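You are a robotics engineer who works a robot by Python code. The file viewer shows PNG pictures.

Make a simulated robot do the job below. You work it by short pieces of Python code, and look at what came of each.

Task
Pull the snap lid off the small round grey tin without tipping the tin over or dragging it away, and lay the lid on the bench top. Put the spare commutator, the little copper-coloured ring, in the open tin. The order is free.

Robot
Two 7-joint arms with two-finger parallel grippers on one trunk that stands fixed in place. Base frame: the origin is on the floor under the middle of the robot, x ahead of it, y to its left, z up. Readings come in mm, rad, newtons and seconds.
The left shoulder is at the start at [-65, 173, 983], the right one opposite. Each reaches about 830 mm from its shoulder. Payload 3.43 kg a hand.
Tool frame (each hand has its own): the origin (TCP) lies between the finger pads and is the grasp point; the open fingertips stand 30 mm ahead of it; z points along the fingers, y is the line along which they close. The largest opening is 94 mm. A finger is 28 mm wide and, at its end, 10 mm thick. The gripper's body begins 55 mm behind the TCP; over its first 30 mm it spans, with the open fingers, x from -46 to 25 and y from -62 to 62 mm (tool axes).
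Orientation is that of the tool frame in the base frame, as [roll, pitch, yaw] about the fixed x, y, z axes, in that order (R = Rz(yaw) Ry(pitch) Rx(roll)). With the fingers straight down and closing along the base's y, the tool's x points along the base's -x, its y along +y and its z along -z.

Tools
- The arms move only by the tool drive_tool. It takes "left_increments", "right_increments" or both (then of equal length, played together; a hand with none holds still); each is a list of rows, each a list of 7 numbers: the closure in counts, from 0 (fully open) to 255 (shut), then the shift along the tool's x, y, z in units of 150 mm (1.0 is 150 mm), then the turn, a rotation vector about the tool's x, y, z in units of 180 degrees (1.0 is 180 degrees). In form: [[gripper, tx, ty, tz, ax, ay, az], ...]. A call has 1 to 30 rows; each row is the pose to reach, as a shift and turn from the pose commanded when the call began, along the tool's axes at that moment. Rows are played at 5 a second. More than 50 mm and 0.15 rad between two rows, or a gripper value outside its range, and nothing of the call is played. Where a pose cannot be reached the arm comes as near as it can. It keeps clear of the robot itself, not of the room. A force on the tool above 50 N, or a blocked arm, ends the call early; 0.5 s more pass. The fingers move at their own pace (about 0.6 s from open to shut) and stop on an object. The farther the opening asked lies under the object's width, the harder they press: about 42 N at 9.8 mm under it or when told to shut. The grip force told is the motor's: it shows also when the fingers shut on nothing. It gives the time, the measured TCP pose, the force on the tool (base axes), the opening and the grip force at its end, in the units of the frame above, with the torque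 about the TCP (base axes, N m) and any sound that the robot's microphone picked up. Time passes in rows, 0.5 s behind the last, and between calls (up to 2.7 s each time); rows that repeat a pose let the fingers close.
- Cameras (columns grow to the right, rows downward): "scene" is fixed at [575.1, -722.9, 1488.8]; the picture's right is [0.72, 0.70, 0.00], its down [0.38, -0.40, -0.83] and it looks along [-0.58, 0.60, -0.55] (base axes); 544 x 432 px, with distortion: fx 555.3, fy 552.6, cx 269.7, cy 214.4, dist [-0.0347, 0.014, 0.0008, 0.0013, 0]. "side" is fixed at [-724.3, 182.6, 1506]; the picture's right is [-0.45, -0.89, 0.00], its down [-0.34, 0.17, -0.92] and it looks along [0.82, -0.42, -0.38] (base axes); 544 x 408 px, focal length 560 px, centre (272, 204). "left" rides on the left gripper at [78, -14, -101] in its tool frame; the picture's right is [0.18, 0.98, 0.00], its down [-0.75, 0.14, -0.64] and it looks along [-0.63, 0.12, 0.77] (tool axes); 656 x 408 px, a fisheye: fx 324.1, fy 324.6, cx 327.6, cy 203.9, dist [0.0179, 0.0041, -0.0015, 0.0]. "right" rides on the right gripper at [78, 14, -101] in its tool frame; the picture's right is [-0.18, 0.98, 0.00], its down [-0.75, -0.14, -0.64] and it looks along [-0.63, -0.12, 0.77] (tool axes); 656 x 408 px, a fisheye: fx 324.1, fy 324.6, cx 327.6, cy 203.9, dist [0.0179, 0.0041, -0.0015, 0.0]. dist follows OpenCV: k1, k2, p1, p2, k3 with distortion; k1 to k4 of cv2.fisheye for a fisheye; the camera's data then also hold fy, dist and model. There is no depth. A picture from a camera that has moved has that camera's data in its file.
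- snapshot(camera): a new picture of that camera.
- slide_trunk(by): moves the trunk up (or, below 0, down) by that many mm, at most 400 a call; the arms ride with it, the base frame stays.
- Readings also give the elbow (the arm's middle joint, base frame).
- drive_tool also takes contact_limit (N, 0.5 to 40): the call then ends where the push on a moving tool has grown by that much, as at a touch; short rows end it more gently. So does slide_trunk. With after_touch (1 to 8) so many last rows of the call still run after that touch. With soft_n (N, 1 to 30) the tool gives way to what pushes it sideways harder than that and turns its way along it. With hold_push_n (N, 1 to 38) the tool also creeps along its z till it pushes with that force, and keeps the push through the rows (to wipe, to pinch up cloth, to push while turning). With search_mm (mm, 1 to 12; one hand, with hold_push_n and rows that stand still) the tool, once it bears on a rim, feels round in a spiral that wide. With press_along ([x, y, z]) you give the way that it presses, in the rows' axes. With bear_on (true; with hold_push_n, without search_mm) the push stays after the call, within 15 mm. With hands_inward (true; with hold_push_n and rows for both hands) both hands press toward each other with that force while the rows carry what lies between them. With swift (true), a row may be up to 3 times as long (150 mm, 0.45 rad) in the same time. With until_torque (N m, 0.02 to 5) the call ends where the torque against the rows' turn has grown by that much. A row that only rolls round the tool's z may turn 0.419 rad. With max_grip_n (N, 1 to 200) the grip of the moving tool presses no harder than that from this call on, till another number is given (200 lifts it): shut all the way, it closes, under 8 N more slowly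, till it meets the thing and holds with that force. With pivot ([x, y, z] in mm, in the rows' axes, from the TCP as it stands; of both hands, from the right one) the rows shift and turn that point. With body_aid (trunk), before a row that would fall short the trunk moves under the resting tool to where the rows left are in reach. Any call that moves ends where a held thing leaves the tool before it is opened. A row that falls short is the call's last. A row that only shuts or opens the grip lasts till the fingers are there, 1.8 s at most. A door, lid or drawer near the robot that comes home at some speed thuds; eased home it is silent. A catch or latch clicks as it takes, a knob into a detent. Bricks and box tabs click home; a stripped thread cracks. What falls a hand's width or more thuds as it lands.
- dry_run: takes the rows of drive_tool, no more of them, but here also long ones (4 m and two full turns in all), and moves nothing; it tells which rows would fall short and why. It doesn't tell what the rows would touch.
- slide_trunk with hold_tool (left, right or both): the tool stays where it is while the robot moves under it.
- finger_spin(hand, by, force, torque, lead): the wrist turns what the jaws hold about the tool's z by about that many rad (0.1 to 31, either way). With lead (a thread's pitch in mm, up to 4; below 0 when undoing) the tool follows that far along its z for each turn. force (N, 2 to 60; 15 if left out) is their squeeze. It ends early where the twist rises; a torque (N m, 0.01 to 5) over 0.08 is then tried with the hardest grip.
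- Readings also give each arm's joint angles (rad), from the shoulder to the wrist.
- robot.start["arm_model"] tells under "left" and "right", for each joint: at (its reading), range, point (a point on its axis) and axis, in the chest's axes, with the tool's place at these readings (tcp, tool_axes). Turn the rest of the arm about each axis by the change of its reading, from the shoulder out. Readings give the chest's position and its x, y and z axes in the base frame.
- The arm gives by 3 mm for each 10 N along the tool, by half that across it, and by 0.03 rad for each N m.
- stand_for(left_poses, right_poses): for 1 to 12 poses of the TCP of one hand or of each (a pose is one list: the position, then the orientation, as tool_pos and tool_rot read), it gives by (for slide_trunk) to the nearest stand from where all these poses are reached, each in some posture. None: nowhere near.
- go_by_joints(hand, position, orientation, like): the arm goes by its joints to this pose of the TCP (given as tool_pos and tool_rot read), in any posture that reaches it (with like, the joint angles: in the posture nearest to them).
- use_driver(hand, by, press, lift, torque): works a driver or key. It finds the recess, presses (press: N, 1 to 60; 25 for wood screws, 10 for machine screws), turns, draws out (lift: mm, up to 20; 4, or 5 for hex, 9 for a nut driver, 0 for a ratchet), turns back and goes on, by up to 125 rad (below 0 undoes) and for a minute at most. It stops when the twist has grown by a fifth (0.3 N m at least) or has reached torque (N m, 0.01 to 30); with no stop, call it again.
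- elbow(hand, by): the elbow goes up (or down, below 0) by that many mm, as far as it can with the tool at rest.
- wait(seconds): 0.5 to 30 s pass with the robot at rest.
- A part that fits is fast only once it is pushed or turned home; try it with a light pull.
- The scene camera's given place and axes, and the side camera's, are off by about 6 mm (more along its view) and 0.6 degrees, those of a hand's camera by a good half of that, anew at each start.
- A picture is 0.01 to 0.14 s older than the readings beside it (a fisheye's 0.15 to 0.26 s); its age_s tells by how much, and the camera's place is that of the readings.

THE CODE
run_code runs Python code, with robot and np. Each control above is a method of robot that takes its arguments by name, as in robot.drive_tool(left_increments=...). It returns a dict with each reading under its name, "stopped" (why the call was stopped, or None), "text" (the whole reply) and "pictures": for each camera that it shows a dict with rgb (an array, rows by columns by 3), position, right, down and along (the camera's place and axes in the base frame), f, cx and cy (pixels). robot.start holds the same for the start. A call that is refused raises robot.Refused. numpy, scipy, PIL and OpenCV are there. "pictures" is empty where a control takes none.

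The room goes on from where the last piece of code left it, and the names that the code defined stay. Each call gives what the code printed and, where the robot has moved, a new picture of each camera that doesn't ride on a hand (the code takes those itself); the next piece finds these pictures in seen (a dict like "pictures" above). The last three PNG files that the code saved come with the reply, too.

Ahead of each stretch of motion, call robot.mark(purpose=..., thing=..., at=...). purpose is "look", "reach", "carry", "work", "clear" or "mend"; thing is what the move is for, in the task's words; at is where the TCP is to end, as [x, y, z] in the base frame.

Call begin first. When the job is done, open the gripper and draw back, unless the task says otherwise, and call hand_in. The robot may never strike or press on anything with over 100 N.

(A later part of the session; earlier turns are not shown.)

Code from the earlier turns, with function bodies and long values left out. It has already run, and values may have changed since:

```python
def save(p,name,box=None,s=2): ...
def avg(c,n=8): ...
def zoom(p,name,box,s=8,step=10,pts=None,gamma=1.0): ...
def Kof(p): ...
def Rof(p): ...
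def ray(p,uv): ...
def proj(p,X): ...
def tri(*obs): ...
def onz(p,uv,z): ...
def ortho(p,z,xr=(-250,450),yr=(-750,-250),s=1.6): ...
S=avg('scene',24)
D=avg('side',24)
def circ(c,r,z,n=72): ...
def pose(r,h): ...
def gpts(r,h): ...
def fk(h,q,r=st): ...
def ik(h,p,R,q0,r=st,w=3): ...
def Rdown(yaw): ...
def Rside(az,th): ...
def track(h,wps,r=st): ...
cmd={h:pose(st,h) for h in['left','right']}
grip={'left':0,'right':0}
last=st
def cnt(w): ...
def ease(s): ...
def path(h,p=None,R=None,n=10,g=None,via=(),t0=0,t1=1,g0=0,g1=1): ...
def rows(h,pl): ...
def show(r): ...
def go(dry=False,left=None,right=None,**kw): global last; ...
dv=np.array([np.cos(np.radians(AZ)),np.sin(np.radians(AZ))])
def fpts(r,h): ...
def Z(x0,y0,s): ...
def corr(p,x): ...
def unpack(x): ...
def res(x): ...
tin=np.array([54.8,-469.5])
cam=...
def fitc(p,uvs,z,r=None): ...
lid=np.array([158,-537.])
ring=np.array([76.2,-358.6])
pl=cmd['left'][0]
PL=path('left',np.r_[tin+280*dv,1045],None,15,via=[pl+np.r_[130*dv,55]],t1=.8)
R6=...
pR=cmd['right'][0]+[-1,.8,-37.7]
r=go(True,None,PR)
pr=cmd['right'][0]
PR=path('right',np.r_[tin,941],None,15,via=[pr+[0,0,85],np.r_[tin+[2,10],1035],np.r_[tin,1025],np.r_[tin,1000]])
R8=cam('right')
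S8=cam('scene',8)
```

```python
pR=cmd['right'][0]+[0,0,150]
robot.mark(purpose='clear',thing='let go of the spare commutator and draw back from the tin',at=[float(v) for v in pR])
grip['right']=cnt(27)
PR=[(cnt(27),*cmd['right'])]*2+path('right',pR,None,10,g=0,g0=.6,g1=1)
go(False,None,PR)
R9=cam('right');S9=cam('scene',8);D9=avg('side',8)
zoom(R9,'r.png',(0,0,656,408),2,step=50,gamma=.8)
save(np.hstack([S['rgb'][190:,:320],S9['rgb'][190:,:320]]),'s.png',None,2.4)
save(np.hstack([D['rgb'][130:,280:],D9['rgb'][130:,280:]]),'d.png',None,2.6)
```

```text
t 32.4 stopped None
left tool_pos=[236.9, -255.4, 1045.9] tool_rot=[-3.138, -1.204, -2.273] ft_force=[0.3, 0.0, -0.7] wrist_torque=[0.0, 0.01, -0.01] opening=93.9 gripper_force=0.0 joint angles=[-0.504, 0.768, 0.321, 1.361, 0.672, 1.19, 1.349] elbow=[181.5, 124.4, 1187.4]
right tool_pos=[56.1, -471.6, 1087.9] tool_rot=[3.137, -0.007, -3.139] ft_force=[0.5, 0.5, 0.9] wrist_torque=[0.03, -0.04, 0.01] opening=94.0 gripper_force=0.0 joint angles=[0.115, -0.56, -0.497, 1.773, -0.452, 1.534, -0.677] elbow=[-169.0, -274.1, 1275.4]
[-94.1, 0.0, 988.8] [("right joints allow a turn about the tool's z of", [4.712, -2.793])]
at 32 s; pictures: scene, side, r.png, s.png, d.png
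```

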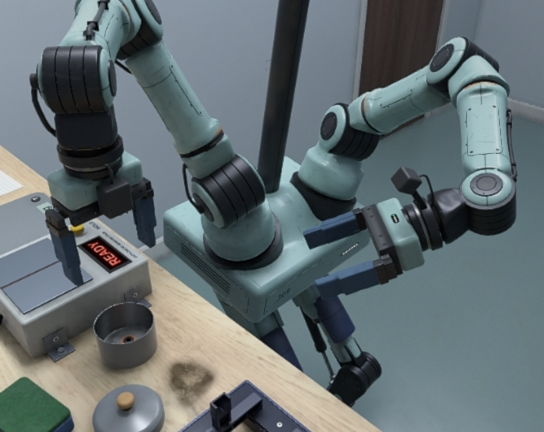

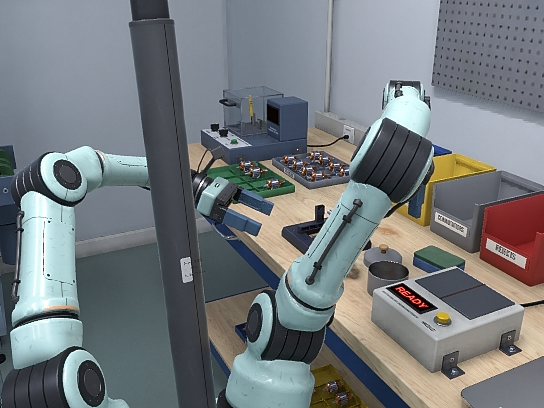

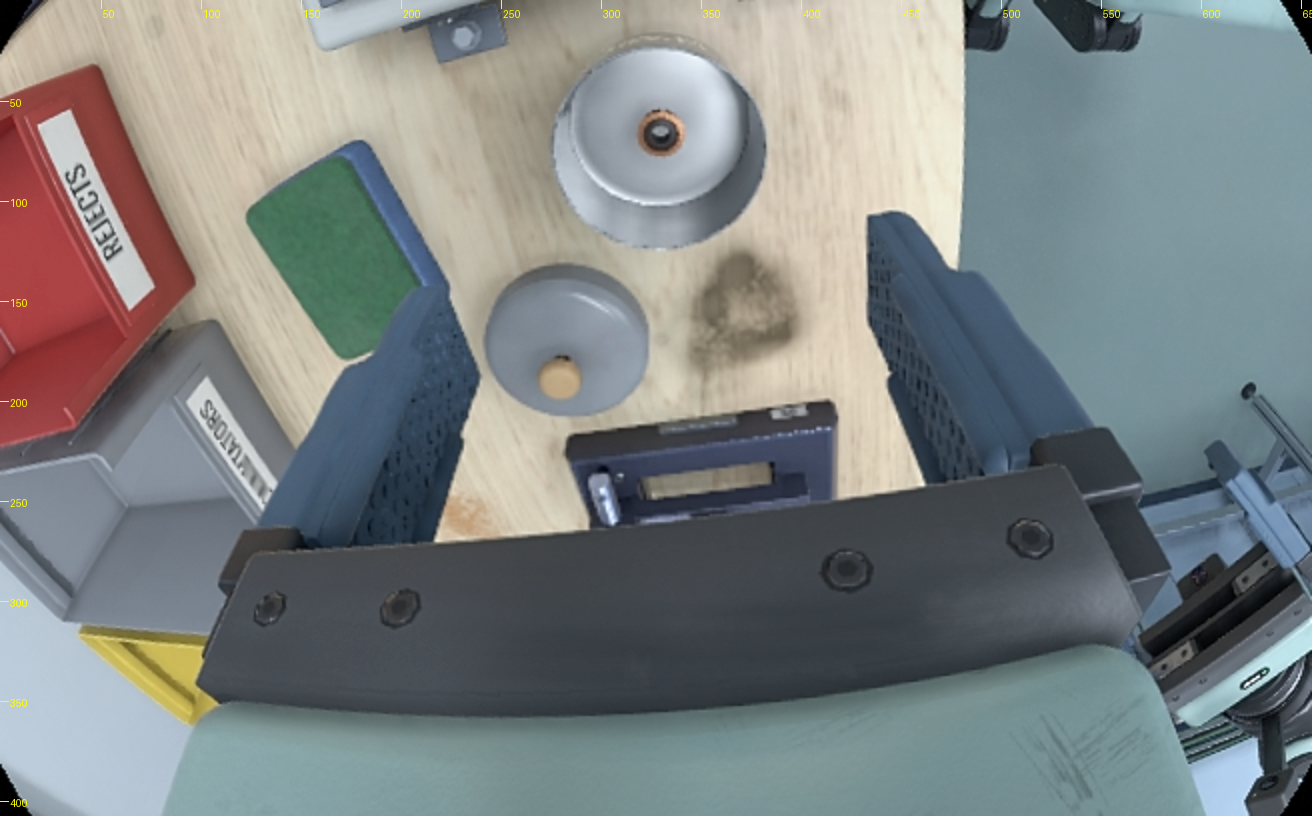

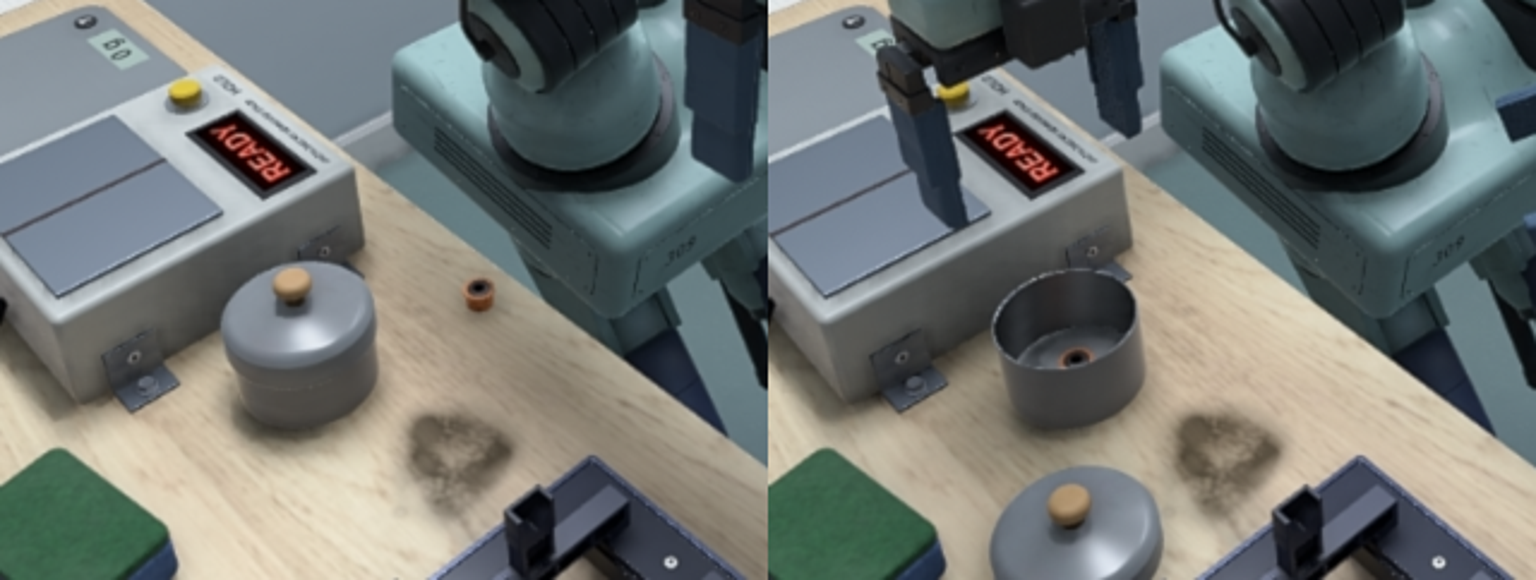

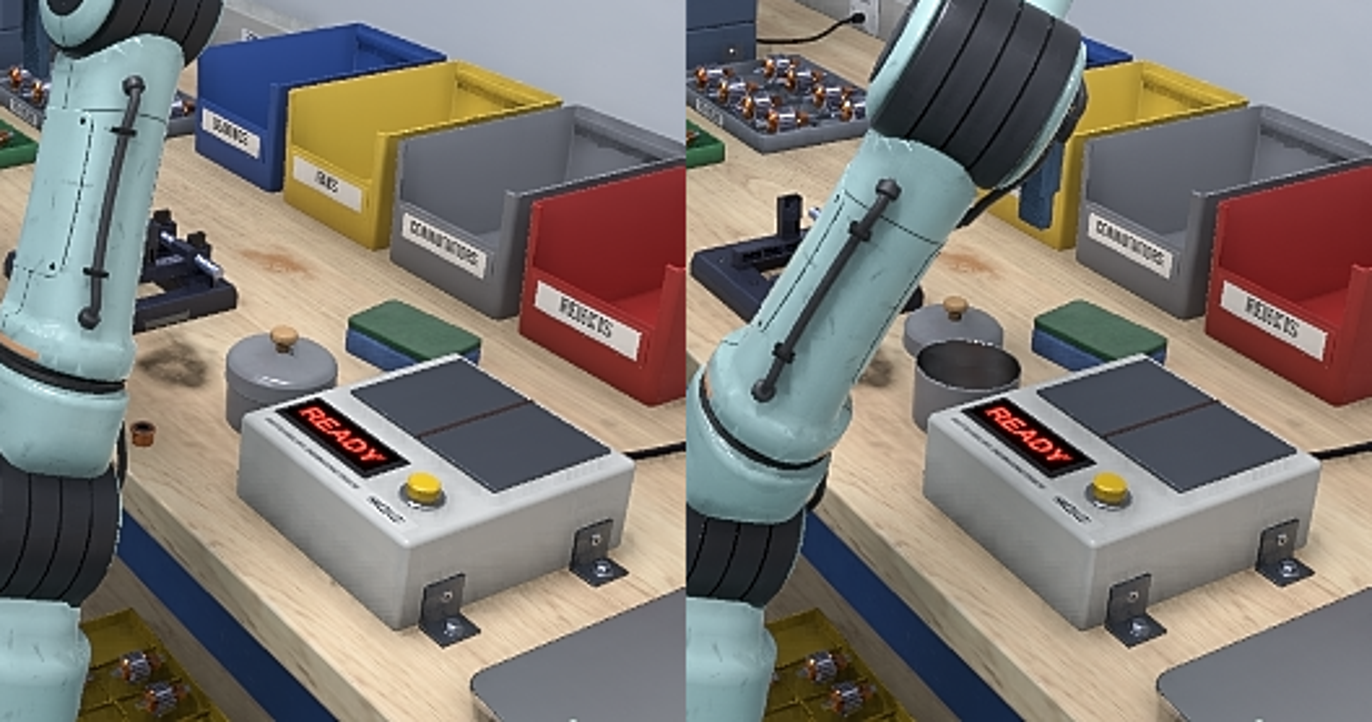

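Request:
hand_in()

```text
Handed in.
```

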